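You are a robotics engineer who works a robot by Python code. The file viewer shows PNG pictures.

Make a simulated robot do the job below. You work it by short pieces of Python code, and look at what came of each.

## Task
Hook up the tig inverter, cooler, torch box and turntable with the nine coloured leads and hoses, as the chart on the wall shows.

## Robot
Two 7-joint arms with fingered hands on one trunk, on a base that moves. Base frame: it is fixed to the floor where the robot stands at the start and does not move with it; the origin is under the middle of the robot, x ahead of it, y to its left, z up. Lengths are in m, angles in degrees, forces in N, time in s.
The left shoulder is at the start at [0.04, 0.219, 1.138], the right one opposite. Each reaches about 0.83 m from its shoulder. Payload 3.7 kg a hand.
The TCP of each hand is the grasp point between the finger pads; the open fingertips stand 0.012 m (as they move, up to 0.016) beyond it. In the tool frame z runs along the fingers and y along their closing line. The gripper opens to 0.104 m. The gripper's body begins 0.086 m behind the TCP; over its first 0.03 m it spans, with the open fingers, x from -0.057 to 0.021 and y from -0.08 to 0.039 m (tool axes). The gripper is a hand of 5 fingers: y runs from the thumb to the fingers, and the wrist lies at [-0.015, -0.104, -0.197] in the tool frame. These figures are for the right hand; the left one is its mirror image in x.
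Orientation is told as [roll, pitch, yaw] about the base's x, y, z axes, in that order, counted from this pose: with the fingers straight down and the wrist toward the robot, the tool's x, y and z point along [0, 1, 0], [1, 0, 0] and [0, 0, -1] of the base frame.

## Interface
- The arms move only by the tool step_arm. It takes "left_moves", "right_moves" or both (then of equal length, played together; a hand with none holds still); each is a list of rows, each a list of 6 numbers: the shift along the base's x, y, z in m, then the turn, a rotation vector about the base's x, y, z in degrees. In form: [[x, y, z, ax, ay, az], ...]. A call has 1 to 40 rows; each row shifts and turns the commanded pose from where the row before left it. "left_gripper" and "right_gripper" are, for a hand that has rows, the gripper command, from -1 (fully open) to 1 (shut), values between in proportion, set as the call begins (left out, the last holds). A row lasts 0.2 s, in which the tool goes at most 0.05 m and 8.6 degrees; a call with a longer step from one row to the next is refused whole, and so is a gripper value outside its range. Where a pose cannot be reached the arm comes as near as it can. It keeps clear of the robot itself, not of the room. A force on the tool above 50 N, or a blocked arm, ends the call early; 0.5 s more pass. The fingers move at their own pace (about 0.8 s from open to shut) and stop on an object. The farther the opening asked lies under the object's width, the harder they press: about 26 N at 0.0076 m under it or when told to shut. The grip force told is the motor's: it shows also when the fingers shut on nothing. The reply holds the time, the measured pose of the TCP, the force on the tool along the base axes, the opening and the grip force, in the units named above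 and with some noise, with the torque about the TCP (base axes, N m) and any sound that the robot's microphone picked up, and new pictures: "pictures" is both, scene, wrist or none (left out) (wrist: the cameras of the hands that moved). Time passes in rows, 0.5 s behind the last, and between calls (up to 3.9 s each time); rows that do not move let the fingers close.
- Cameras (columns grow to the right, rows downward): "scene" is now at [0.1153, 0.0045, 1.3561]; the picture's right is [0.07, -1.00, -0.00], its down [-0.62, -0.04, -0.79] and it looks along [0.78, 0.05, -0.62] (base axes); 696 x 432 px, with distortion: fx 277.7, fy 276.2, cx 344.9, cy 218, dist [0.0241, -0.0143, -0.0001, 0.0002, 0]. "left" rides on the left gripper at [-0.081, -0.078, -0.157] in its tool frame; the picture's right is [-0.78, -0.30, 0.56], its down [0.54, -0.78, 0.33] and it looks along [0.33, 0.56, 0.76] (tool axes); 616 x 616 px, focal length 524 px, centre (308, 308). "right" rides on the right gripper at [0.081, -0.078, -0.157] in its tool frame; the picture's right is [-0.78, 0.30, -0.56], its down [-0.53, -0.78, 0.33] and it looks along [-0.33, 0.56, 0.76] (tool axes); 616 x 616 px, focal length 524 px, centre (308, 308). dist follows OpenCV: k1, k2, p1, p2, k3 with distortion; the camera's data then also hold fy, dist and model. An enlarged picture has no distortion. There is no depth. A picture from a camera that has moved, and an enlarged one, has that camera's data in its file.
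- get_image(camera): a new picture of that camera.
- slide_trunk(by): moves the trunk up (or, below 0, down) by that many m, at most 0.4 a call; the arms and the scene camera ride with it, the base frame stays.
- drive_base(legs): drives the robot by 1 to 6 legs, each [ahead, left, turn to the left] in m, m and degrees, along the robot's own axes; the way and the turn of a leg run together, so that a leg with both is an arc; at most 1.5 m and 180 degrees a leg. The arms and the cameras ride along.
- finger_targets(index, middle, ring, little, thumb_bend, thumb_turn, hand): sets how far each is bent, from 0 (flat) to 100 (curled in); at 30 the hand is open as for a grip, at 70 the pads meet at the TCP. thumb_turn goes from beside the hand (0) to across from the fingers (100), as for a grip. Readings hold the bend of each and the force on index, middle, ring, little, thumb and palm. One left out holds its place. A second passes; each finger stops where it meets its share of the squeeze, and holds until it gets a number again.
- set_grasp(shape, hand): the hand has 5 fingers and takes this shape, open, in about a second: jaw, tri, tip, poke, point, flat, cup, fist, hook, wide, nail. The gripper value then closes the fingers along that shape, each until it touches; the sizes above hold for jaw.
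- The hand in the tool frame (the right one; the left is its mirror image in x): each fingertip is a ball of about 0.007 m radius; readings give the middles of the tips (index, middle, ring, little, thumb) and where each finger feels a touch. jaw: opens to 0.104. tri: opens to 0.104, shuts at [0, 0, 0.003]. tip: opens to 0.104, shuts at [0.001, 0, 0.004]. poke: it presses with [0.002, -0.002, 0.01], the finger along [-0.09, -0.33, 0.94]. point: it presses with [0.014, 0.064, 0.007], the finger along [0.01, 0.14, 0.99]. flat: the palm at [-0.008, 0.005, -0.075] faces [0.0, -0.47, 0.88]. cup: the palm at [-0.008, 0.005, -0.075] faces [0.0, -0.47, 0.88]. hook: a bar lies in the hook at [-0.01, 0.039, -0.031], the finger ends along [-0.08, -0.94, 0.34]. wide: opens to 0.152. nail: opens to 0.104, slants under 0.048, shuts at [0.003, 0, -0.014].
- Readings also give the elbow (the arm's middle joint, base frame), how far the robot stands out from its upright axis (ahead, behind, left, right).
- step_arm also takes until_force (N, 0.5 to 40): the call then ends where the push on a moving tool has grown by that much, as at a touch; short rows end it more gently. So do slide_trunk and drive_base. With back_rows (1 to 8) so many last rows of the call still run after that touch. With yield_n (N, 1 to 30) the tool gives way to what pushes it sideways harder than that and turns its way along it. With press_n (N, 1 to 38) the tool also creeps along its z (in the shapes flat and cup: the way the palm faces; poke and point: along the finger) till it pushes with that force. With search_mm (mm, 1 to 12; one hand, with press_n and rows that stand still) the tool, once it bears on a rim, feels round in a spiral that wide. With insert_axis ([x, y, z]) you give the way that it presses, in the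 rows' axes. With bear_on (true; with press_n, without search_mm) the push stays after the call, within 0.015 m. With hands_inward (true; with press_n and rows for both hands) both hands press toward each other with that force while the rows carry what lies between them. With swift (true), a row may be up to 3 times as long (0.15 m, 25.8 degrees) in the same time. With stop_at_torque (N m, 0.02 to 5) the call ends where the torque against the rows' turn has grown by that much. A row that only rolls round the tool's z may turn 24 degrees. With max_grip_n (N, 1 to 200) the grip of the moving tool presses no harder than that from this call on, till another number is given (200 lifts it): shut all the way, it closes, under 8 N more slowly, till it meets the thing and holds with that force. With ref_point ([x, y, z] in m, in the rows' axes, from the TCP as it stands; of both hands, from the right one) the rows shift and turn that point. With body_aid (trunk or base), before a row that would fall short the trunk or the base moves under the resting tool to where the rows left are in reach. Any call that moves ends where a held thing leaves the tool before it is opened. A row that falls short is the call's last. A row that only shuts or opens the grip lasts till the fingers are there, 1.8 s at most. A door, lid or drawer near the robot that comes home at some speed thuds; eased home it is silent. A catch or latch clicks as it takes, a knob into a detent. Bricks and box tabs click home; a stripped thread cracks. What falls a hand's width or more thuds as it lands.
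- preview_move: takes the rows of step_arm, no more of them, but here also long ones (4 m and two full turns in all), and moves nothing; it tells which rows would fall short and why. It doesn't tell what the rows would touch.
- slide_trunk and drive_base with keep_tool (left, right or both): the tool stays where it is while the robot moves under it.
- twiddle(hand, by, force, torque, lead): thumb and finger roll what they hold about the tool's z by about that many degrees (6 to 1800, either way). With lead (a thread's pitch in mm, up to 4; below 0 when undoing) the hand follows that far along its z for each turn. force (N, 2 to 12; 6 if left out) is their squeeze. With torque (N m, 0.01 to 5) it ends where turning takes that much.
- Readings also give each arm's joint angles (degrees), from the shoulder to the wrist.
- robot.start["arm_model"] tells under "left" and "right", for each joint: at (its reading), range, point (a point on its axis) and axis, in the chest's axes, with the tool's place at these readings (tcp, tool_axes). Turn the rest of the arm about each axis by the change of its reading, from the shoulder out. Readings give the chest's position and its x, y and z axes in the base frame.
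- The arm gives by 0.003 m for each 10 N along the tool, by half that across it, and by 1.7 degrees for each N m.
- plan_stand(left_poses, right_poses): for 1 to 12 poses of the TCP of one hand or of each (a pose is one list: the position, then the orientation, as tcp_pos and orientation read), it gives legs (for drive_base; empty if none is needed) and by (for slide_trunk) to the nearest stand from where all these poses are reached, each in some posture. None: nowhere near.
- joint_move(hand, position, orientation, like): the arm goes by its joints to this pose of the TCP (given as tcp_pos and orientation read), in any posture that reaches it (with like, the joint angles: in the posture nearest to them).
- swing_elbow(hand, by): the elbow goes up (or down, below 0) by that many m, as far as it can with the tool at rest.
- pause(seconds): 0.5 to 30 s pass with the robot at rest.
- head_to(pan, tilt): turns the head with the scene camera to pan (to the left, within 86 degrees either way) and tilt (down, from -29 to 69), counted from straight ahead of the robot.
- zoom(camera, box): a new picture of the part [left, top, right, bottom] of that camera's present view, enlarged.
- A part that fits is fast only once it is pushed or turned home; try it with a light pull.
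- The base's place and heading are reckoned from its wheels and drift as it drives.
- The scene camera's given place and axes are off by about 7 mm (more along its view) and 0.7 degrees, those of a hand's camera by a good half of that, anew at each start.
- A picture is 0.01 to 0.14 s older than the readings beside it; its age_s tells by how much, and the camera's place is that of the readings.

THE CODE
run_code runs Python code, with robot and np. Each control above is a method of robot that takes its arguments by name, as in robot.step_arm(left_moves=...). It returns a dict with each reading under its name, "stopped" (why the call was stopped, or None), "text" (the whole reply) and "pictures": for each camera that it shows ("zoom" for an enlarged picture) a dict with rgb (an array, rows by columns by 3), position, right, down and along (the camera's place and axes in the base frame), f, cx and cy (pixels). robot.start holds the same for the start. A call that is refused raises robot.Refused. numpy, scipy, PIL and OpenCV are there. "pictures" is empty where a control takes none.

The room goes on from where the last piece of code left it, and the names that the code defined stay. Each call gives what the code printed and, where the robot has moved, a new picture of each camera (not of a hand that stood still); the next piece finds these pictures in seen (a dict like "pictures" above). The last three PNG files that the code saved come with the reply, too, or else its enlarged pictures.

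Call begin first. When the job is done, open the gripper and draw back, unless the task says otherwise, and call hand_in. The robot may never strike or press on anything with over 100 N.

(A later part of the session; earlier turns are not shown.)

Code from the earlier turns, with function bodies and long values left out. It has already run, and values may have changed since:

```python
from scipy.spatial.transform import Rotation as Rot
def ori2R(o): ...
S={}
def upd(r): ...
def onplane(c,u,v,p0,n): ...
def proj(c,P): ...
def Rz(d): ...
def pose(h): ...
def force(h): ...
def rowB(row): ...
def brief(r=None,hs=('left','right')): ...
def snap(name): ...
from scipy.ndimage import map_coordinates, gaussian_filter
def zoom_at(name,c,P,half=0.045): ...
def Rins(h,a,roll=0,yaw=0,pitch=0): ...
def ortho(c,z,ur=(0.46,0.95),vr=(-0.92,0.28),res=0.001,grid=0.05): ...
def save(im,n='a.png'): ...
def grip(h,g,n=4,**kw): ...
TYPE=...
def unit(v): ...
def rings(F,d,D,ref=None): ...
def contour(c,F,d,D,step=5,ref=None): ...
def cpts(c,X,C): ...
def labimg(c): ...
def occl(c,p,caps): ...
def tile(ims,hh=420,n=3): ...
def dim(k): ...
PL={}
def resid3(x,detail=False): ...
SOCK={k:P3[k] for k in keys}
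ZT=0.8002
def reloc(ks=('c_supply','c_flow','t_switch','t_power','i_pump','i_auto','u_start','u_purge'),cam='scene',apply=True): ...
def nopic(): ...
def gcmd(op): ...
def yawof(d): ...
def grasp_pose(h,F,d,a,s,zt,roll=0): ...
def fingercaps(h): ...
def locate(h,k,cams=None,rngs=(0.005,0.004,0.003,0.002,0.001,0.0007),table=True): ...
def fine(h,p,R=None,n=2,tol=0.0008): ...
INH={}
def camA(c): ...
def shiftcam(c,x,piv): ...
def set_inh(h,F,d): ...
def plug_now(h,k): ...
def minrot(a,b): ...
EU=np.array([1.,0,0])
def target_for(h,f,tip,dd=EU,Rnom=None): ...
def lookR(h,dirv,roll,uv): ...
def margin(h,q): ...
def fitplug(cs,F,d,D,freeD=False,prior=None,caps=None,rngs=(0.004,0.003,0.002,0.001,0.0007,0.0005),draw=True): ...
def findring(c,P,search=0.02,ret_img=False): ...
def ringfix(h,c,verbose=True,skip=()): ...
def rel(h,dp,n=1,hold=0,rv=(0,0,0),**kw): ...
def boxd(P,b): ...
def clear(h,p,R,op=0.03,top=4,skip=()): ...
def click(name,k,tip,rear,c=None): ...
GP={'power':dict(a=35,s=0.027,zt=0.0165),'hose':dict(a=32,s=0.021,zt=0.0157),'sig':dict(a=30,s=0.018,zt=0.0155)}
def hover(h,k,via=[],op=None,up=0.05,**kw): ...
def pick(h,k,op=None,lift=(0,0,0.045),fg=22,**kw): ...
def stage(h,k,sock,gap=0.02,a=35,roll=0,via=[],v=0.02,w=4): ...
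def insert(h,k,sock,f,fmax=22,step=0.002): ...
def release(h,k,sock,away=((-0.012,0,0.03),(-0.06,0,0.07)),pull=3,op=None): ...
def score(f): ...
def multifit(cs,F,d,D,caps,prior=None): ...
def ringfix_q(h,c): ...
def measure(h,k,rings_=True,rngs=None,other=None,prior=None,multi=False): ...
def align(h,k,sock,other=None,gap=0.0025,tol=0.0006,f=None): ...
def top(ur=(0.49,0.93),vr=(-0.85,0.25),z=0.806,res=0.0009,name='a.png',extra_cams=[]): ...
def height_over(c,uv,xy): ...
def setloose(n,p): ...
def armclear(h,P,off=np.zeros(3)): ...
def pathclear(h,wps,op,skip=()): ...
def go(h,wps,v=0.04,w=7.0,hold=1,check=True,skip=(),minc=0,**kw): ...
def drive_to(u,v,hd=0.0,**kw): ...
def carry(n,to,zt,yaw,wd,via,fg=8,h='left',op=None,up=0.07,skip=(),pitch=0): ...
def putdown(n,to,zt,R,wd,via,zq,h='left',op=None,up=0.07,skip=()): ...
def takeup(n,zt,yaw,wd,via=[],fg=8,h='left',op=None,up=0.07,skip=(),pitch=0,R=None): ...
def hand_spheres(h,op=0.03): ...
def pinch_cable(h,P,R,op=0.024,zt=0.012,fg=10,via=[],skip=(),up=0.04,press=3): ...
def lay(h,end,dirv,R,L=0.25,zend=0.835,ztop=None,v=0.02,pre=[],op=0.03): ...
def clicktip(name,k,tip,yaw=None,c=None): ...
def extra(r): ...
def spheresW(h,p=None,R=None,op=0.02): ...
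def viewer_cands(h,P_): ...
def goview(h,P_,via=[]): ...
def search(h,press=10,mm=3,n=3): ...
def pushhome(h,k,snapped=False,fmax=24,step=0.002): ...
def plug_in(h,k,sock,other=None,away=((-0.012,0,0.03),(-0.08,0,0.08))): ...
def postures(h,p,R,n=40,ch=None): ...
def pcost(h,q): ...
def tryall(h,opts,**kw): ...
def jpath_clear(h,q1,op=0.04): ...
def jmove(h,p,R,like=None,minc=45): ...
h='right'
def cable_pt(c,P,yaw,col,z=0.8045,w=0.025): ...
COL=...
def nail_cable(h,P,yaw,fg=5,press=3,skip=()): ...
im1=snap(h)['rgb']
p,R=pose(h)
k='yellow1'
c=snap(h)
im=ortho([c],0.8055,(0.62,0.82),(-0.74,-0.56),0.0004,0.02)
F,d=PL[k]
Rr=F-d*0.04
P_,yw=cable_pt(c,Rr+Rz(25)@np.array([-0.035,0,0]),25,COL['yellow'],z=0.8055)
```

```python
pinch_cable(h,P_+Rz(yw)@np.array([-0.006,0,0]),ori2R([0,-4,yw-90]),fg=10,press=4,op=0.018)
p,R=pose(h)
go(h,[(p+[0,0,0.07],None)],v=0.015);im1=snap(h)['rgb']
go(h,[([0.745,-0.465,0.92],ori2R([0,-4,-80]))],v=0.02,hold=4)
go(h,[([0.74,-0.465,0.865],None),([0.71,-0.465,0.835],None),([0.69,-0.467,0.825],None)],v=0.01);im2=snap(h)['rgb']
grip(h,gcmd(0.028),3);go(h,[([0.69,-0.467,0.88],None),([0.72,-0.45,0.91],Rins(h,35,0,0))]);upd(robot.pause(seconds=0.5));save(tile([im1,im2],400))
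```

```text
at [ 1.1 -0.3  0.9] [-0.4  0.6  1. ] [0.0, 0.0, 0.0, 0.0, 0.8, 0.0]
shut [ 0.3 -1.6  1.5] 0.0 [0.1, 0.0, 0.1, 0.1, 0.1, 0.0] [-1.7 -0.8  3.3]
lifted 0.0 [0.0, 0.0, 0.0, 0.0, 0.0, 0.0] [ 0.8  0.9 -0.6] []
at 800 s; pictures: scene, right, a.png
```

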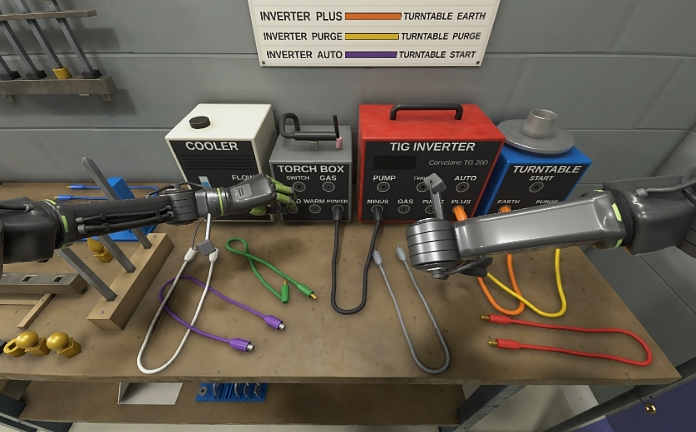

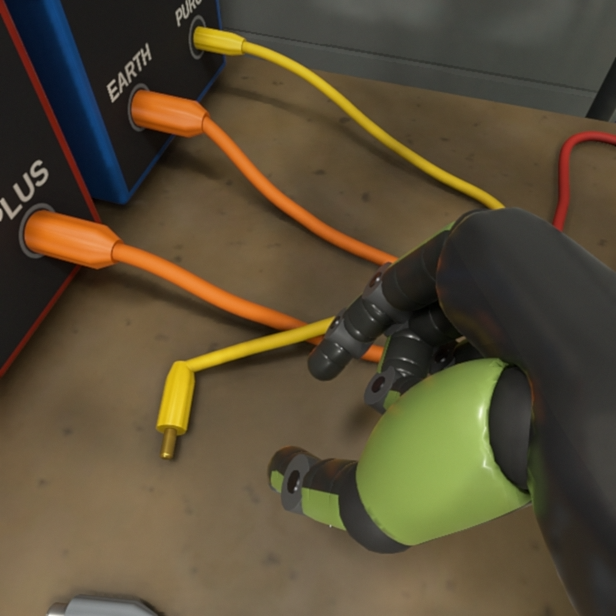

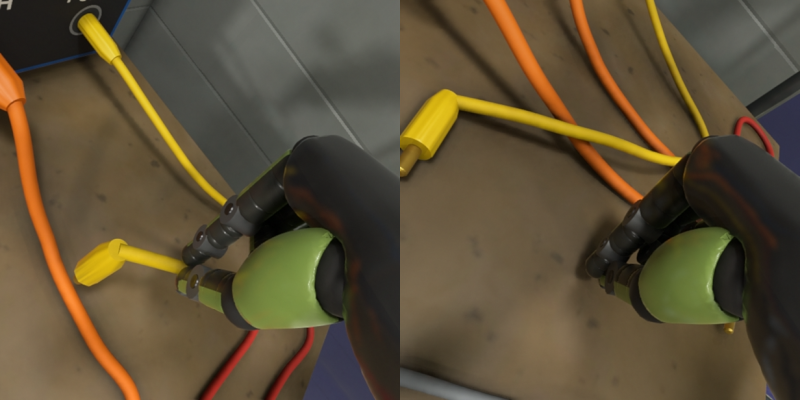

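```python
click('right',k,(167,458),(183,364))
GP['hose']=dict(a=42,s=0.019,zt=0.012);GP['sig']=dict(a=42,s=0.018,zt=0.0125)
sock='i_purge'
f=hover(h,k,via=[([0.74,-0.48,0.93],Rins(h,38,0,55))]);im1=f['ims'][0]
f=pick(h,k,lift=(0,0,0.05),fg=30);save(tile([im1,f['ims'][0]],450))
```

```text
yellow1 [ 0.8033 -0.4599  0.8085] 106.06535506310594
clear [(0, 'kn1', 'i_plus'), (0, 'palm', 'i_plus'), (2, 'idx', 'table'), (2, 'thumb', 'table')]
Traceback (most recent call last):
  File "code95", line 5, in <module>
    f=hover(h,k,via=[([0.74,-0.48,0.93],Rins(h,38,0,55))]);im1=f['ims'][0]
  File "code43", line 29, in hover
    r=go(h,via+[(p+[0,0,up],R)],**{h+'_gripper':gcmd(op)});upd(robot.pause(seconds=0.5))
  File "code62", line 33, in go
    if wc[0]<minc or wa[0]<10: raise RuntimeError('clearance %s %s'%(wc,wa))
                               ^^^^^^^^^^^^^^^^^^^^^^^^^^^^^^^^^^^^^^^^^^^^^
RuntimeError: clearance (-6, 'little', 'i_plus', array([ 0.809, -0.478,  0.862])) (119, 'link3', 'table')
at 800 s; pictures: none, as the robot has not moved
```

```python
def place(h,k,Fxy,yaw,via=[],op=None,a=None):
    f=plug_now(h,k);d=Rz(yaw)@EU;D=dim(k);tip=np.array([Fxy[0],Fxy[1],ZT+D[0]])+d*D[5]
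    p0,R0_=pose(h);Q=Rz(yaw-yawof(f['d']));R=Q@R0_;p=tip+Q@(p0-f['tip']);p[2]=ZT+0.0125
    go(h,via+[(p+[0,0,0.04],R),(p+[0,0,0.012],R)],v=0.02,w=6)
    r=rel(h,[0,0,-0.013],5,1,until_force=3)
    grip(h,gcmd(op or 2*D[0]+0.014),3);go(h,[(pose(h)[0]+[0,0,0.04],None)],v=0.015);PL[k]=(tip-d*D[5],d)
f=hover(h,k,via=[([0.76,-0.46,0.93],Rins(h,15,0,55))],a=10)
f=pick(h,k,lift=(-0.01,0,0.04),fg=30,a=10)
place(h,k,(0.79,-0.455),15,via=[([0.76,-0.46,0.87],Rins(h,10,0,60))])
f=hover(h,k);save(f['ims'][0])
```

```text
clear [(-4, 'kn4', 'i_plus'), (1, 'idx', 'table'), (1, 'little', 'i_plus'), (1, 'thumb', 'table')]
locate yellow1 [ 0.8038 -0.4594  0.809 ] yaw 105.5 pitch 0.9 moved [0.5 0.5 0.5] [(178, 197, -0.25)]
Traceback (most recent call last):
  File "code96", line 9, in <module>
    f=pick(h,k,lift=(-0.01,0,0.04),fg=30,a=10)
  File "code43", line 35, in pick
    r=go(h,[(p,R)],v=0.004,until_force=3,hold=2);print('at',((pose(h)[0]-p)*1000).round(1),force(h).round(1),S[h+'_finger forces'])
  File "code62", line 33, in go
    if wc[0]<minc or wa[0]<10: raise RuntimeError('clearance %s %s'%(wc,wa))
                               ^^^^^^^^^^^^^^^^^^^^^^^^^^^^^^^^^^^^^^^^^^^^^
RuntimeError: clearance (-4, 'kn4', 'i_plus', array([ 0.809, -0.478,  0.812])) (137, 'link3', 'inv')
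at 807 s; pictures: scene, right, 1196_zoom.png
```

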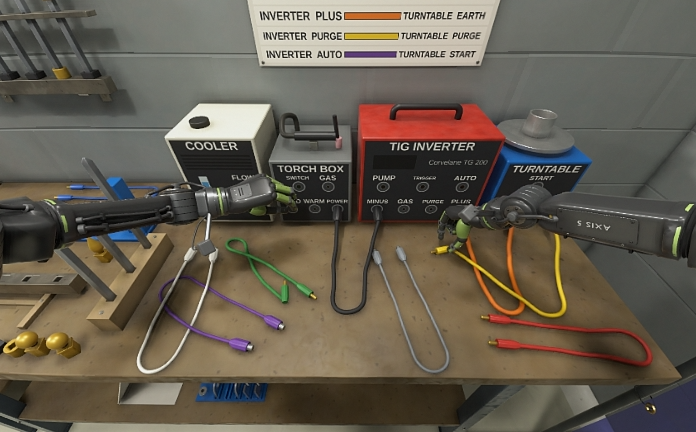

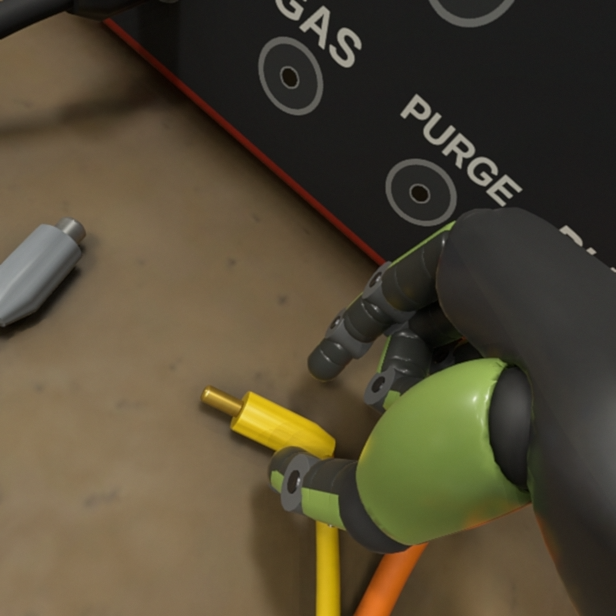

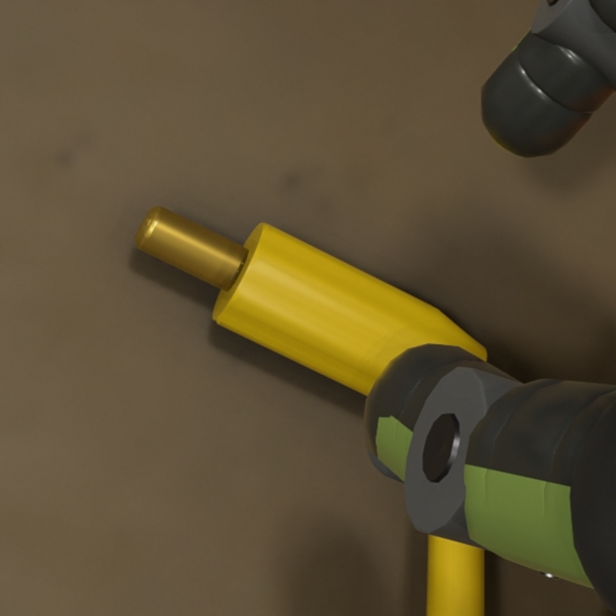

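```python
print(clear(h,*grasp_pose(h,*PL[k],-8,0.014,0.0125),0.028,3))
f=pick(h,k,lift=(-0.01,0,0.04),fg=30,a=-8,s=0.014,zt=0.0125)
place(h,k,(0.79,-0.455),10,via=[([0.76,-0.46,0.87],Rins(h,-8,0,60))])
f=hover(h,k);save(f['ims'][0])
```

```text
[(1, 'idx', 'table'), (2, 'thumb', 'table'), (14, 'little', 'i_plus')]
at [ 3.2  0.5 -0.1] [ 1.  -0.1  0.5] [0.1, 0.0, 0.1, 0.0, 0.5, 0.0]
shut 0.0109 [23.9, 0.1, 0.0, 0.0, 23.9, 0.0] [0.5 0.9 0.3] []
lifted 0.0109 [23.7, 0.0, 0.0, 0.0, 23.7, 0.0] [-0.7  0.4  0. ] []
  tip [ 0.7955 -0.4441  0.85  ] yaw 102.3 pitch -1.0 | toolF [13.1  3.6  1.3] a -6.9 dy 0.06 [(104, 105, -0.0)]
clear [(2, 'idx', 'table'), (2, 'thumb', 'table'), (5, 'little', 'table'), (9, 'ring', 'table')]
locate yellow1 [ 0.791  -0.4517  0.8093] yaw 7.1 pitch 0.3 moved [1.  3.3 0.8] [(98, 188, 0.92)]
at 828 s; pictures: scene, right, a.png
```

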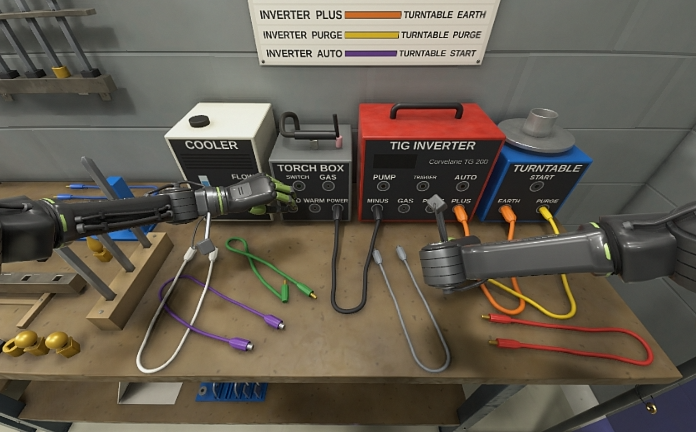

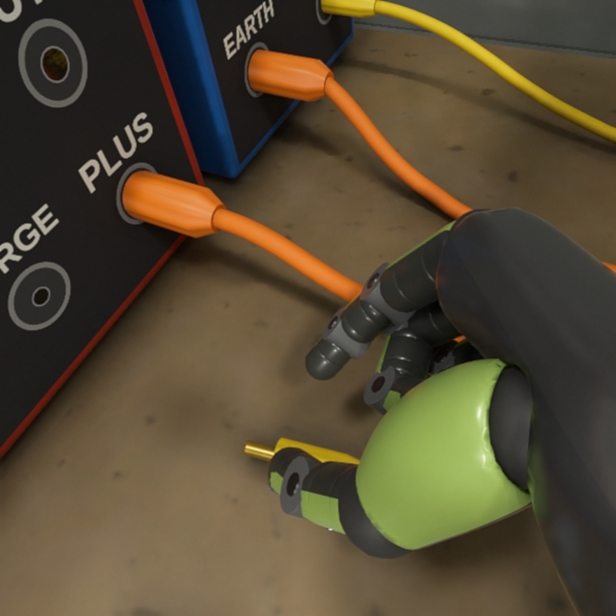

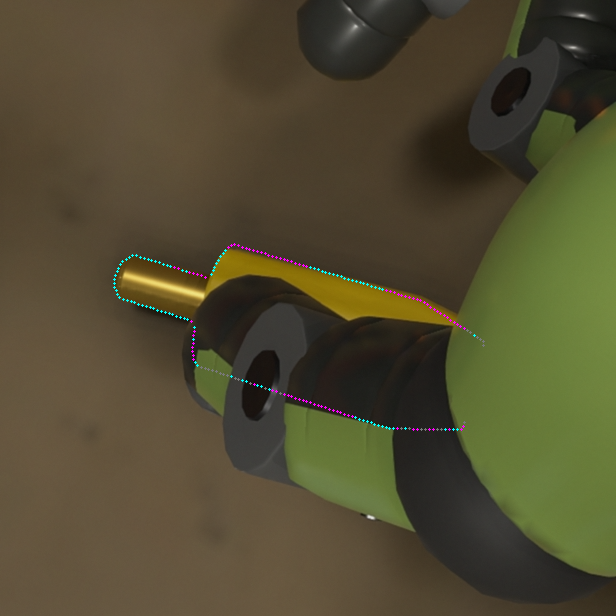

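```python
def hover(h,k,via=[],op=None,up=0.045,rngs=(0.006,0.004,0.003,0.002,0.001,0.0007),**kw):
    g=dict(GP[TYPE[k[:-1]]]);g.update(kw);op=op or 2*dim(k)[0]+0.012
    F,d=PL[k];p,R=grasp_pose(h,F,d,**g);print('clear',[c_ for c_ in clear(h,p,R,op,8) if c_[2]!='table'][:2])
    r=go(h,via+[(p+[0,0,up]-0.04*unit(d*[1,1,0])-R[:,1]*0.008,R)],**{h+'_gripper':gcmd(op)});upd(robot.pause(seconds=0.5))
    return locate(h,k,rngs=rngs)
def good(f): return all(s[0]>0.7*s[1] for s in f['st'])
f=hover(h,k);assert good(f)
f=pick(h,k,lift=(0,0,0.05),fg=30)
stage(h,k,sock,a=40);brief(None,h)
if goview('left',SOCK[sock]-0.03*EU): plug_in(h,k,sock,'left')
```

```text
clear []
locate yellow1 [ 0.7902 -0.4517  0.8089] yaw 9.3 pitch -0.3 moved [-0.8 -0.  -0.4] [(198, 203, -0.22)]
at [1.4 1.3 0.1] [ 0.9 -0.2  1.3] [0.0, 0.0, 0.0, 0.1, 1.1, 0.0]
shut 0.0062 [12.1, 0.0, 0.0, 0.0, 13.1, 0.1] [-0.5 -0.6 -0.2] []
lifted 0.0064 [12.1, 0.1, 0.1, 0.0, 11.9, 0.0] [-0.3 -0.4  0.6] []
  tip [ 0.8096 -0.4446  0.8627] yaw 16.1 pitch 8.0 | toolF [15.2 -0.3 15. ] a 33.9 dy -0.12 [(37, 70, -0.04)]
clear at seat [(-1, 'cam', 'inv'), (6, 'thumb', 'inv'), (10, 'idx', 'inv'), (19, 'th2', 'inv')]
[] [88.7, 21.8, -111.1, 76.6, -129.3, 93.0, -10.0] 0.0056
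right p [ 0.8526 -0.4583  0.8659] ori [ 34.   -0.3 -96.7] F [-0.1 -1.1  0.3] open 0.0056 ff [12.4, 0.1, 0.1, 0.1, 12.2, 0.0] q [88.7, 21.8, -111.1, 76.6, -129.3, 93.0, -10.0]
viewer [ 0.8119 -0.1709  0.9374] [ 25. -39. -84.] [91.2, 42.0, -115.0, 87.1, 35.7, 22.4, 31.0]
  tip [ 0.8921 -0.4613  0.8594] yaw -1.5 pitch -4.3 | toolF [15.1 -0.7 17.2] a 38.3 dy -0.09 [(57, 81, -1.32), (66, 93, 0.56)]
  tip [ 0.9061 -0.4589  0.8592] yaw -3.5 pitch -7.5 | toolF [13.6 -1.4 15.2] a 45.8 dy -0.03 [(73, 97, -0.48), (35, 52, -0.88)]
err mm [-4.8  0.5 -1.2]
  tip [ 0.9105 -0.4606  0.8573] yaw 0.3 pitch -2.6 | toolF [13.5 -1.1 19.1] a 41.0 dy -0.10 [(65, 96, -1.34), (96, 114, 0.08)]
err mm [-0.4 -1.2 -3. ]
  tip [ 0.9089 -0.459   0.8596] yaw 4.5 pitch -1.8 | toolF [14.4  0.9 21.5] a 40.2 dy -0.17 [(73, 99, -0.35), (104, 125, 0.16)]
err mm [-2.   0.4 -0.7]
search [13.8 -2.3  4.2] [-3.8 -1.8 -0.7] ['the right tool went since the first touch: [0.008, 0.0001, 0.0052]', 'stopped in row 3 (right hand): it sank and bears again, or is held from two sides; the commanded pose is now the measured one']
0.3:-6,-1,1 0.6:-10,-1,1 2.7:-14,-2,2 3.1:-16,-1,2 3.8:-19,-1,3 5.1:-20,0,3 9.6:-14,-1,6 11.0:-16,-1,8 11.9:-19,-0,8 14.5:-21,-0,7 14.6:-21,0,9 15.3:-23,0,8 16.6:-10,-2,1
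snapped False 0.0039 [12.3, 0.0, 0.1, 0.1, 0.1, 0.0]
at 873 s; pictures: scene, right, left, a.png
```

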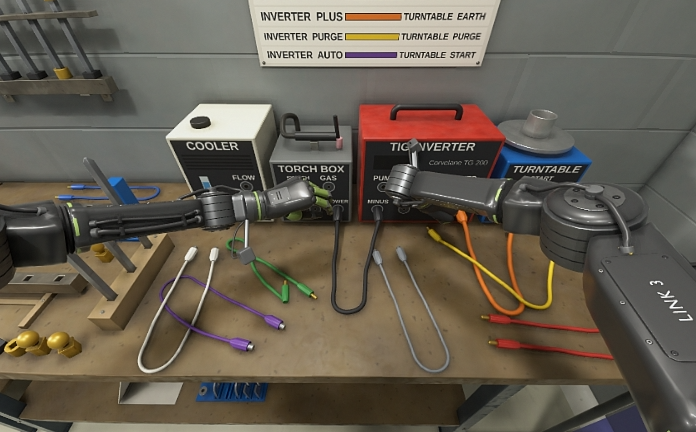

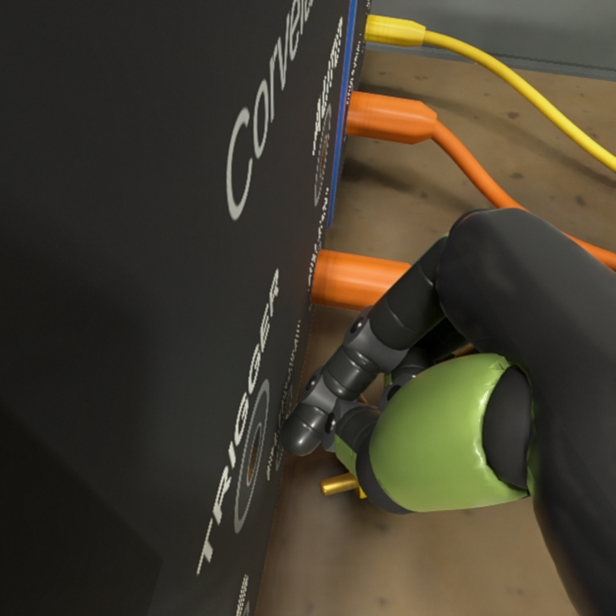

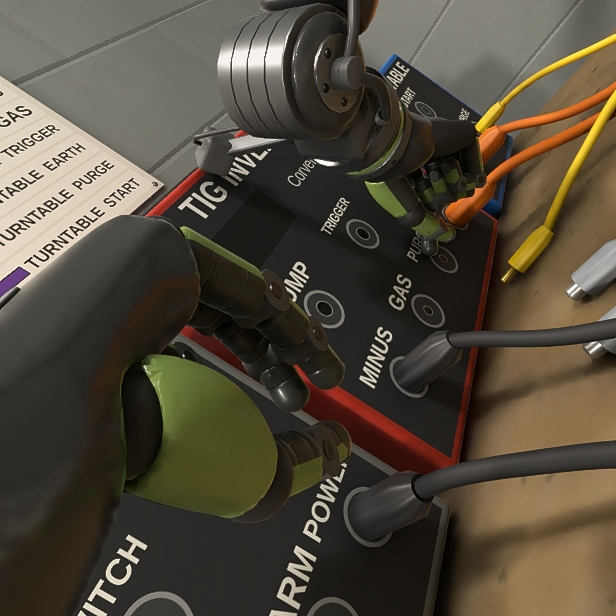

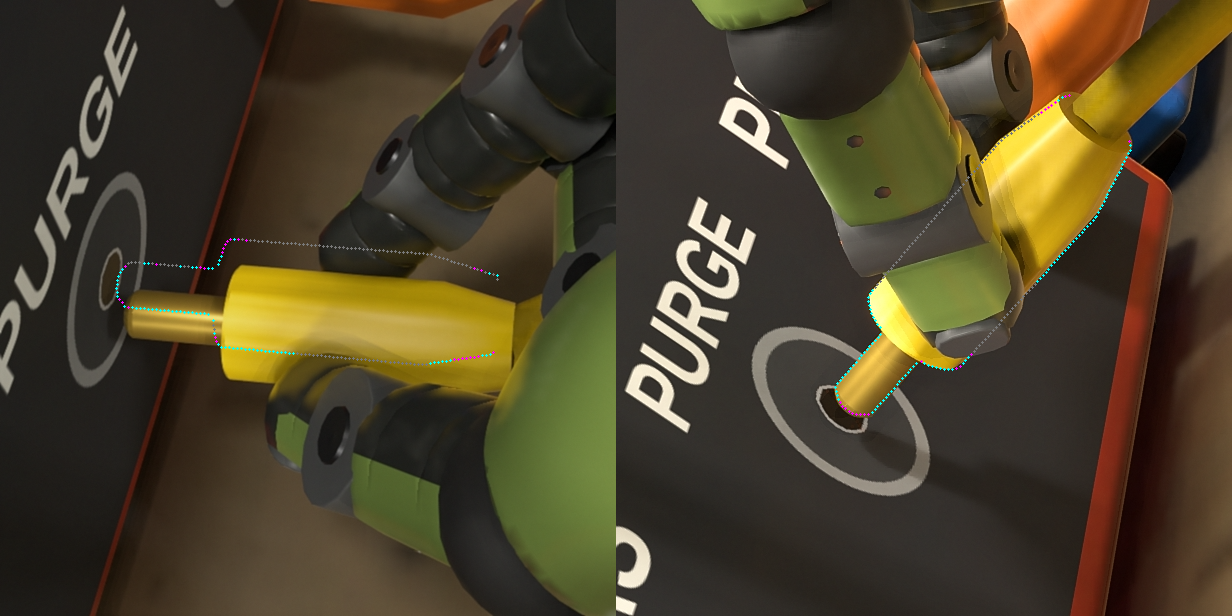

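```python
rel(h,[-0.04,0,0.005],4,1);grip(h,gcmd(0.03),3)
go(h,[([0.77,-0.44,0.92],Rins(h,33,0,20))]);upd(robot.pause(seconds=0.5))
def gradimg(c):
    if '_g' not in c:
        L=gaussian_filter(labimg(c),(1.5,1.5,0));c['_g']=(np.gradient(L,axis=1),np.gradient(L,axis=0))
    return c['_g']
def edgescore(c,p,nn):
    gx,gy=gradimg(c);H,W_=gx.shape[:2];x=np.clip(np.round(p[...,0]).astype(int),0,W_-1);y=np.clip(np.round(p[...,1]).astype(int),0,H-1)
    g=np.linalg.norm(gx[y,x]*nn[...,0:1]+gy[y,x]*nn[...,1:2],axis=-1);return np.minimum(g/0.035,1).mean(-1)
def cont2(c,F,d,D,caps):
    pxm=c['f']/((F-c['position'])@c['along']);C=contour(c,F,d,D,max(1.5,0.0008*pxm));p=cpts(c,rings(F,d,D).reshape(-1,3),C);m=occl(c,p,caps)
    if m.sum()<25:m[:]=True
    return p[m],C[m,3:5],pxm
def coarse(c,F,d,D,caps=None,rng=0.008,arng=14,plane=False):
    los=np.array([0,0,1.]) if plane else unit(F-c['position']);best=(-1,)
    for da in np.arange(-arng,arng+0.1,2):
        d2=Rot.from_rotvec(los*np.radians(da)).as_matrix()@d;p,nn,pxm=cont2(c,F,d2,D,caps)
        g=np.arange(-rng,rng,0.0004)*pxm;sh=np.stack(np.meshgrid(g,g),-1).reshape(-1,2)
        sc_=edgescore(c,p[None]+sh[:,None],nn[None]);i=sc_.argmax()
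        if sc_[i]>best[0]:best=(sc_[i],d2,sh[i])
    uv=proj(c,F)+best[2];return onplane(c,*uv,F,los),best[1],best[0]
def coarse2(c0,c1,F,d,D,caps):
    los=unit(F-c0['position']);ax=unit(np.cross(los,d));best=(-1,)
    for da in np.arange(-14,14.1,2):
        d2=Rot.from_rotvec(ax*np.radians(da)).as_matrix()@d;p,nn,pxm=cont2(c1,F,d2,D,caps);u0=proj(c1,F)
        cand=[F+los*t+d2*s for t in np.arange(-0.009,0.0091,0.0004) for s in(-0.001,-0.0005,0,0.0005,0.001)]
        sh=proj(c1,np.array(cand))-u0;sc_=edgescore(c1,p[None]+sh[:,None],nn[None]);i=sc_.argmax()
        if sc_[i]>best[0]:best=(sc_[i],d2,cand[i])
    return best[2],best[1],best[0]
def frac(f): return min(s[0]/max(1,s[1]) for s in f['st'])
def good(f): return frac(f)>0.72 and all(abs(s[2])<0.6 for s in f['st']) and f['st'][0][1]>80
FR=(0.0012,0.001,0.0007,0.0005,0.0005)
def robustfit(cs,F,d,D,caps,prior=None,plane=False):
    f=fitplug(cs,F,d,D,caps=caps,rngs=(0.002,)+FR[1:],prior=prior)
    if good(f) and frac(f)>0.82:return f
    F1,d1,s1=coarse(cs[0],F,d,D,caps,plane=plane,rng=0.012 if plane else 0.008);g=fitplug(cs[:1],F1,d1,D,caps=caps,rngs=FR,prior=prior)
    if len(cs)>1:
        F2,d2,s2=coarse2(cs[0],cs[1],g['F'],g['d'],D,caps);g=fitplug(cs,F2,d2,D,caps=caps,rngs=FR,prior=prior)
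    return g if (good(g),frac(g))>(good(f),frac(f)) else f
def measure(h,k,rings_=True,rngs=None,other=None,prior=None,multi=False):
    upd(robot.pause(seconds=0.5));c=snap(h);A=camA(c)
    Fc,dc=INH[h];F=c['position']+A@Fc;d=A@dc
    z=zoom_at(h,c,F-0.012*d,0.04);caps=fingercaps(h)
    x,piv=ringfix_q(h,c) if rings_ else (np.zeros(6),c['position'])
    cs=[shiftcam(z,x,piv)];c=shiftcam(c,x,piv);A=camA(c);F=c['position']+A@Fc;d=A@dc
    if other:
        c2=snap(other);z2=zoom_at(other,c2,F-0.005*d,0.04)
        if other!='scene' and rings_: x2,p2=ringfix_q(other,c2);z2=shiftcam(z2,x2,p2)
        cs.append(z2)
    f=robustfit(cs,F,d,dim(k),caps,prior)
    if good(f):INH[h]=(A.T@(f['F']-c['position']),A.T@f['d'])
    f['tip']=f['F']+f['d']*dim(k)[5];f['c']=c;f['cs']=cs
    p,R=pose(h);ft=R.T@(f['F']-x[:3]-p);dt=R.T@f['d'];f['a']=np.degrees(np.arctan2(dt[2],abs(dt[0])))
    print('  tip',f['tip'],'yaw %.1f pitch %.1f'%(yawof(f['d']),np.degrees(np.arcsin(f['d'][2]))),'| toolF',(ft*1000).round(1),'a %.1f dy %.2f'%(f['a'],dt[1]),f['st'],'' if good(f) else 'BAD')
    return f
def locate(h,k,rngs=None,**kw):
    F,d=PL[k];c=snap(h);cs=[zoom_at(h,c,F-0.012*d,0.042)]
    pr=lambda F,d,D: np.array([(F[2]-ZT-D[0]-0.0003)/0.0005,d[2]/0.03])
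    f=robustfit(cs,F,d,dim(k),fingercaps(h),pr,plane=True)
    print('locate',k,f['F'],'yaw %.1f pitch %.1f'%(yawof(f['d']),np.degrees(np.arcsin(f['d'][2]))),'moved',((f['F']-F)*1000).round(1),f['st'],'' if good(f) else 'BAD')
    if good(f):PL[k]=(f['F'],f['d'])
    return f
nopic()
```

```text
at 878 s; pictures: scene, right, a.png
```

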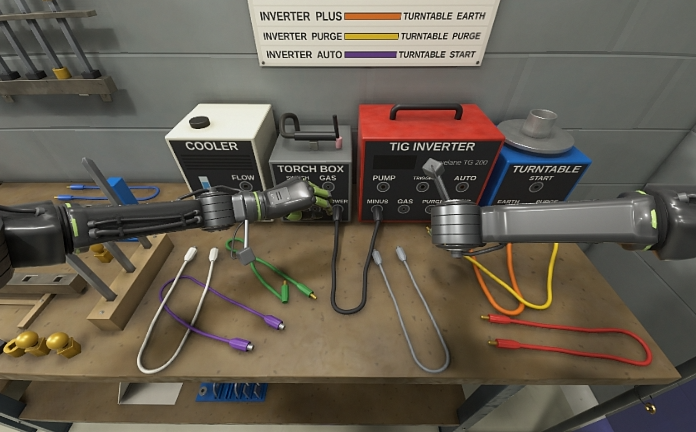

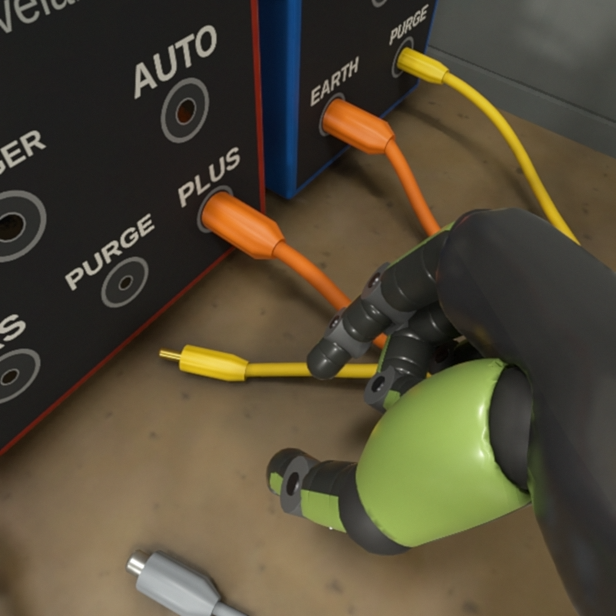

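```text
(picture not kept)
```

```python
GP['hose']=dict(a=32,s=0.019,zt=0.012);GP['sig']=dict(a=32,s=0.018,zt=0.0125)
click('right',k,(160,353),(247,371));f=locate(h,k)
for rl in(0,8,-8):print(rl,clear(h,*grasp_pose(h,*PL[k],32,0.019,0.012,rl),0.025,6))
save(f['ims'][0])
```

```text
yellow1 [ 0.8755 -0.4607  0.8085] 25.180642324452396
locate yellow1 [ 0.8754 -0.4606  0.8092] yaw 24.3 pitch -0.2 moved [-0.1  0.1  0.7] [(202, 208, -0.17)] 
0 [(-3, 'idx2', 'i_plus'), (1, 'idx', 'table'), (2, 'thumb', 'table'), (8, 'kn1', 'i_plus'), (15, 'idx1', 'table'), (16, 'little', 'table')]
8 [(-2, 'kn1', 'i_plus'), (-1, 'idx', 'table'), (1, 'idx2', 'i_plus'), (4, 'thumb', 'table'), (10, 'idx1', 'table'), (14, 'little', 'table')]
-8 [(-3, 'idx2', 'i_plus'), (-1, 'thumb', 'table'), (4, 'idx', 'table'), (18, 'kn1', 'i_plus'), (18, 'little', 'table'), (19, 'ring', 'table')]
at 878 s; pictures: a.png
```

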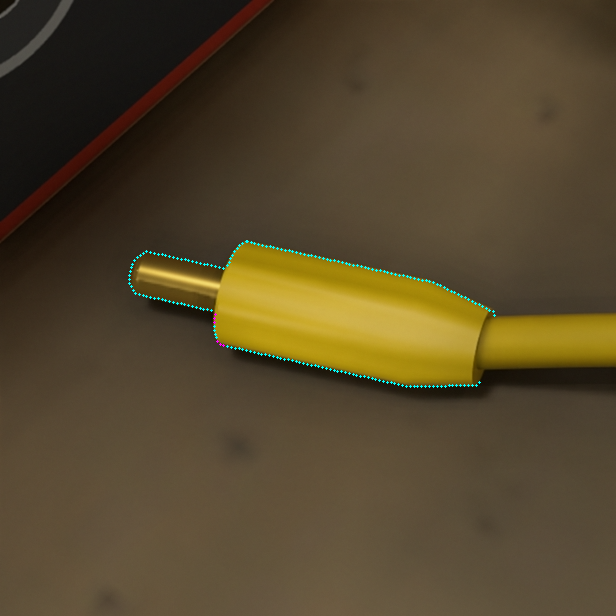

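```python
def pick(h,k,op=None,lift=(0,0,0.045),fg=30,skip=(),side=0,**kw):
    g=dict(GP[TYPE[k[:-1]]]);g.update(kw);op=op or 2*dim(k)[0]+0.012
    F,d=PL[k];p,R=grasp_pose(h,F,d,**g);p=p+side*unit(np.cross([0,0,1],d))
    r=go(h,[(p+[0,0,0.035],R),(p+[0,0,0.016],R)],v=0.012,skip=skip,**{h+'_gripper':gcmd(op)});fine(h,p+[0,0,0.016],R)
    dp=p-[0,0,0.002]-pose(h)[0];r=rel(h,dp,7,2,until_force=3);print('at',((pose(h)[0]-p)*1000).round(1),force(h).round(1),S[h+'_finger forces'])
    if pose(h)[0][2]-p[2]>0.004: raise RuntimeError('early touch')
    r=grip(h,1,6,max_grip_n=fg);print('shut',S[h+'_opening'],S[h+'_finger forces'],force(h).round(1),extra(r))
    set_inh(h,F,d)
    r=go(h,[(pose(h)[0]+lift,None)],v=0.008,hold=2,skip=skip);print('lifted',S[h+'_opening'],S[h+'_finger forces'])
    return measure(h,k,rings_=False)
f=pick(h,k,op=0.024,lift=(-0.035,0.01,0.035),skip=('i_plus',),side=0.001);im1=f['ims'][0]
if good(f):
    stage(h,k,sock,a=32,gap=0.025);f=measure(h,k,other='left');save(tile([im1]+f['ims'],450))
else: save(im1)
```

```text
at [-0.6  0.   0.8] [ 0.3 -0.8  0.9] [0.0, 0.1, 0.0, 0.1, 0.9, 0.1]
shut 0.006 [12.9, 0.0, 0.0, 0.0, 14.1, 0.1] [ 0.7 -0.   1.7] []
lifted 0.0059 [12.5, 0.0, 0.0, 0.0, 12.5, 0.0]
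  tip [ 0.8549 -0.4393  0.8454] yaw 26.3 pitch -2.5 | toolF [16.1 -2.6 13. ] a 34.5 dy -0.04 [(122, 124, -0.3)] 
clear at seat [(8, 'cam', 'inv'), (8, 'thumb', 'inv'), (9, 'idx', 'inv'), (18, 'idx1', 'inv')]
[] [87.2, 25.6, -109.3, 81.6, -134.3, 91.4, -11.6] 0.0059
  tip [ 0.8882 -0.4608  0.8571] yaw 1.8 pitch 2.2 | toolF [15.6 -2.9 16.8] a 32.4 dy -0.07 [(127, 128, -0.18), (100, 123, -0.19)]
at 892 s; pictures: scene, right, a.png
```

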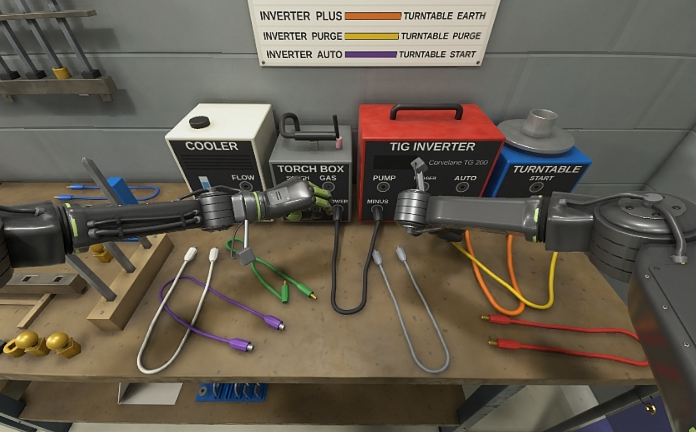

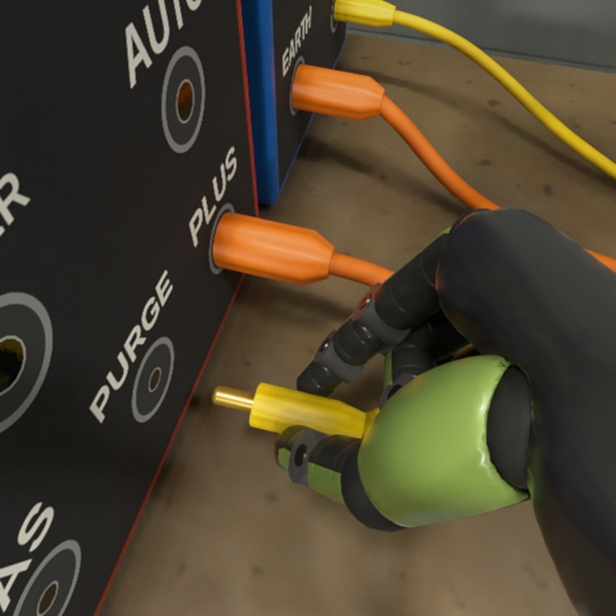

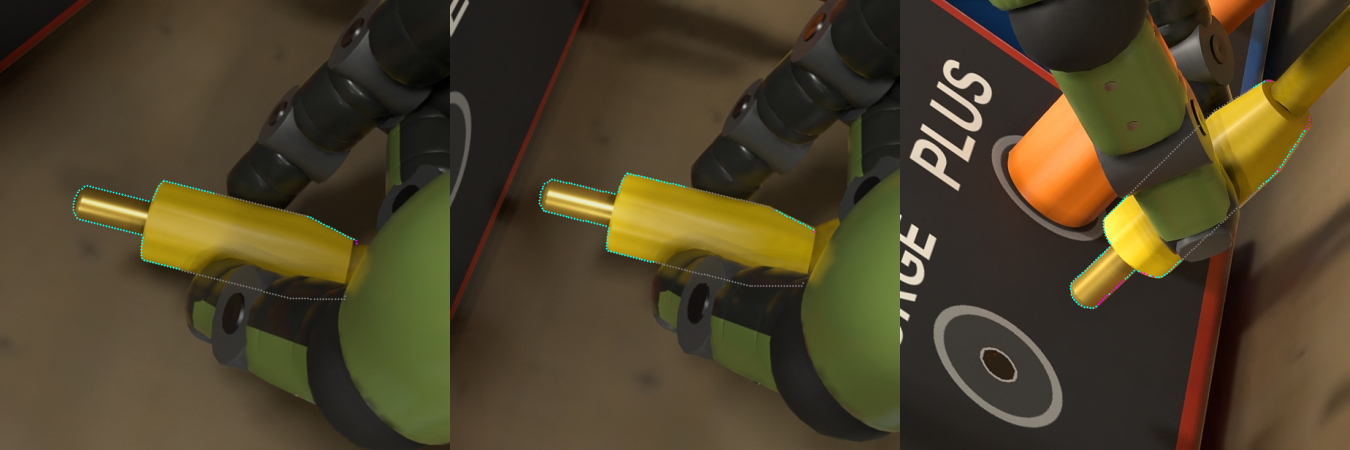

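```python
def enter(h,k,sock,other,tries=4):
    f=measure(h,k,other=other)
    if not good(f): save(np.hstack(f['ims']));print('bad fit');return None
    p,R=target_for(h,f,SOCK[sock]-0.004*EU);go(h,[(p,R)],v=0.006,w=1.5,hold=2,check=False)
    for t in range(tries):
        for i in range(3):
            f=measure(h,k,other=other);e=f['tip']-SOCK[sock];print('err mm',(e*1000).round(1))
            if not good(f): save(np.hstack(f['ims']));print('bad fit');return None
            if np.hypot(e[1],e[2])<0.0007 and e[0]>-0.003:break
            rel(h,[np.clip(-0.0018-e[0],-0.003,0.003),-e[1],-e[2]],1,2)
        else:
            f=measure(h,k,other=other);e=f['tip']-SOCK[sock];print('err mm',(e*1000).round(1))
        save(np.hstack(f['ims']));p0=pose(h)[0]
        c_=[0,-e[1],-e[2]] if np.hypot(e[1],e[2])>0.0005 else [0,0,0]
        rows=[rowB(np.r_[c_,0,0,0])]+[rowB([(0.0055-e[0])/5,0,0,0,0,0])]*5+[[0]*6]*2
        r=upd(robot.step_arm(**{h+'_moves':rows},until_force=4));dep=(pose(h)[0]-p0)[0]+e[0];print('entered %.1f'%(dep*1000),force(h).round(1),bool(r['stopped']))
        if dep>0.003 and force(h)[0]>-4.5:return f
        rel(h,[-0.004,0,0],2,2)
    return None
def verify_in(h,k,sock,other):
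    f=measure(h,k,other=other);e=f['tip']-SOCK[sock];print('in-hole check mm',(e*1000).round(1));save(np.hstack([c['rgb'] for c in f['cs']]),'b.png')
    return e[0]>0.002 and np.hypot(e[1],e[2])<0.0016,f
f=enter(h,k,sock,'left')
if f: ok,f=verify_in(h,k,sock,'left');print(ok,clear(h,*pose(h),0.012))
```

```text
tip [ 0.8882 -0.4608  0.8571] yaw 1.8 pitch 2.2 | toolF [15.7 -2.9 16.8] a 32.4 dy -0.07 [(127, 128, -0.17), (102, 123, -0.18)] 
  tip [ 0.9065 -0.459   0.8607] yaw -0.2 pitch 0.8 | toolF [16.2 -2.4 16.1] a 31.5 dy -0.07 [(122, 129, -0.13), (108, 114, 0.01)] 
err mm [-4.3  0.3  0.4]
  tip [ 0.9094 -0.4598  0.8603] yaw -0.3 pitch 0.8 | toolF [17.3 -1.8 17.1] a 31.5 dy -0.07 [(112, 129, -0.1), (105, 110, -0.03)] 
err mm [-1.4 -0.4 -0.1]
entered 4.4 [-0.3 -0.6  0. ] False
  no rings right
  tip [ 0.9129 -0.4583  0.86  ] yaw 0.0 pitch -0.5 | toolF [15.3 -2.  16. ] a 32.8 dy -0.07 [(107, 122, -0.09), (78, 111, 0.29)] BAD
in-hole check mm [ 2.1  1.  -0.3]
True [(16, 'cam', 'inv'), (25, 'thumb', 'inv'), (26, 'idx1', 'i_plus'), (26, 'idx2', 'i_plus')]
at 897 s; pictures: scene, right, a.png, b.png
```

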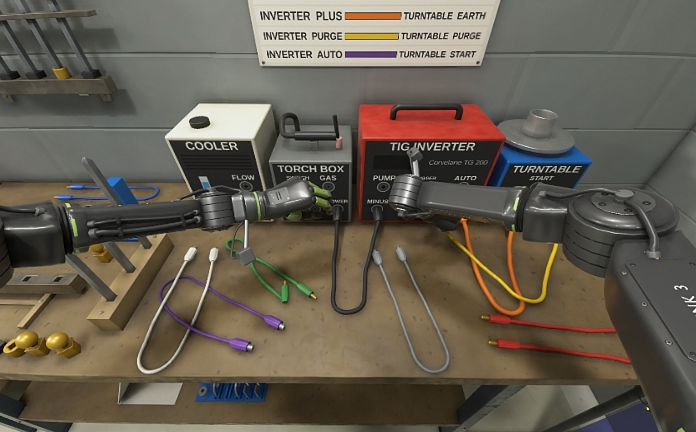

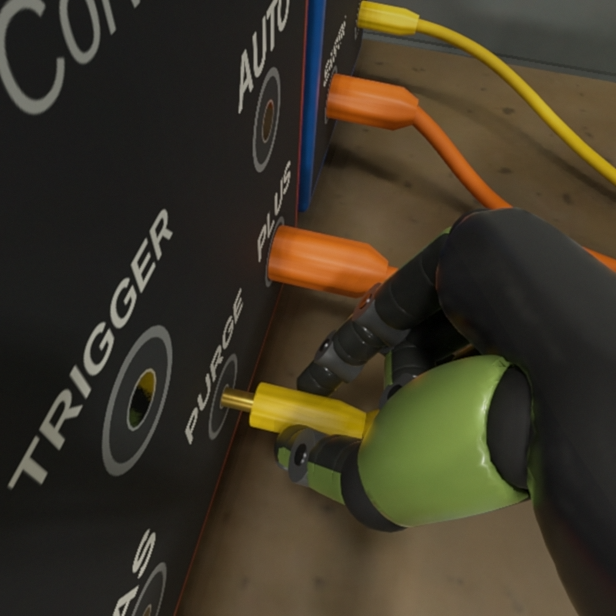

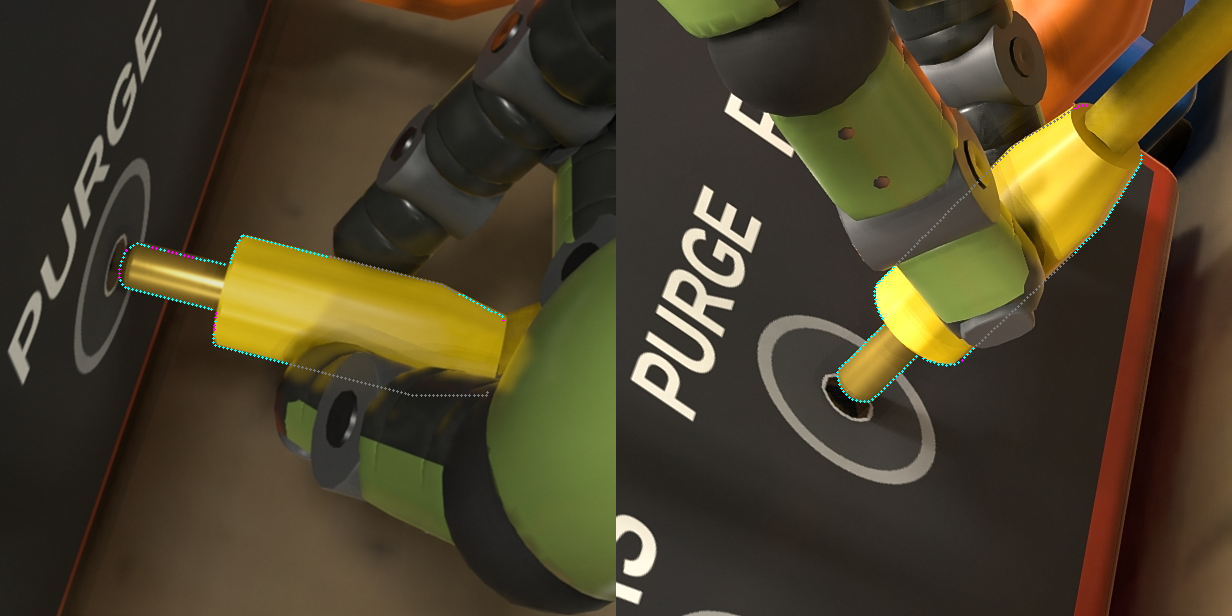

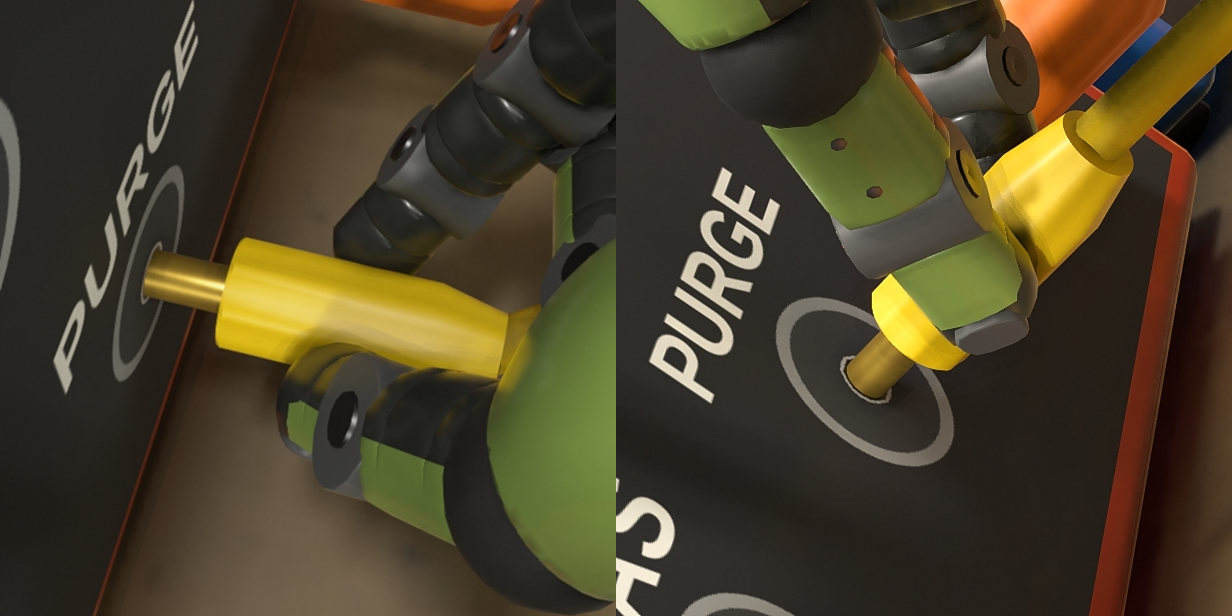

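```python
def pushhome(h,k,snapped=False,fmax=22,step=0.002,maxdep=None):
    p0=pose(h)[0];after=0;log=[];o0=S[h+'_opening']
    for i in range(20):
        r=rel(h,[step,0,0],1,2);dep=(pose(h)[0]-p0)[0];Fo=force(h);ex=extra(r)
        log.append('%.1f:%.0f,%.0f,%.0f%s'%(dep*1000,*Fo,ex if ex else ''))
        if any('snap' in x or 'click' in x for x in ex):snapped=True
        if snapped:after+=1
        if r['stopped'] or Fo[0]<-fmax or (after>=2 and Fo[0]<-14) or after>=4 or dep>(maxdep or dim(k)[5]+0.002):break
        if abs(S[h+'_opening']-o0)>0.003 or np.hypot(Fo[1],Fo[2])>7: print('slip/side guard');break
    print(' '.join(log));print('snapped',snapped,S[h+'_opening'],S[h+'_finger forces']);return snapped
if pushhome(h,k): release(h,k,sock,away=((-0.015,0,0.025),(-0.09,0.0,0.08)))
c=snap('left');save(zoom_at('left',c,SOCK[sock]-0.02*EU,0.06)['rgb'])
```

```text
2.0:-2,-1,-1 2.6:-4,-1,0 4.6:-3,0,1 6.5:-6,1,0 7.1:-10,0,1 7.7:-10,1,2 9.1:-13,1,1 13.1:-10,1,1['heard: snap'] 13.9:-12,1,1 14.2:-16,2,1
snapped True 0.0043 [25.7, 0.0, 0.1, 0.0, 27.6, 0.0]
pull -2.7:-6.7 -2.9:-7.0 -1.1:-3.8 -1.1:-2.0 -1.4:0.9 -2.3:4.0
released [-1.1 -0.7  0.1] []
at 916 s; pictures: scene, right, a.png
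```

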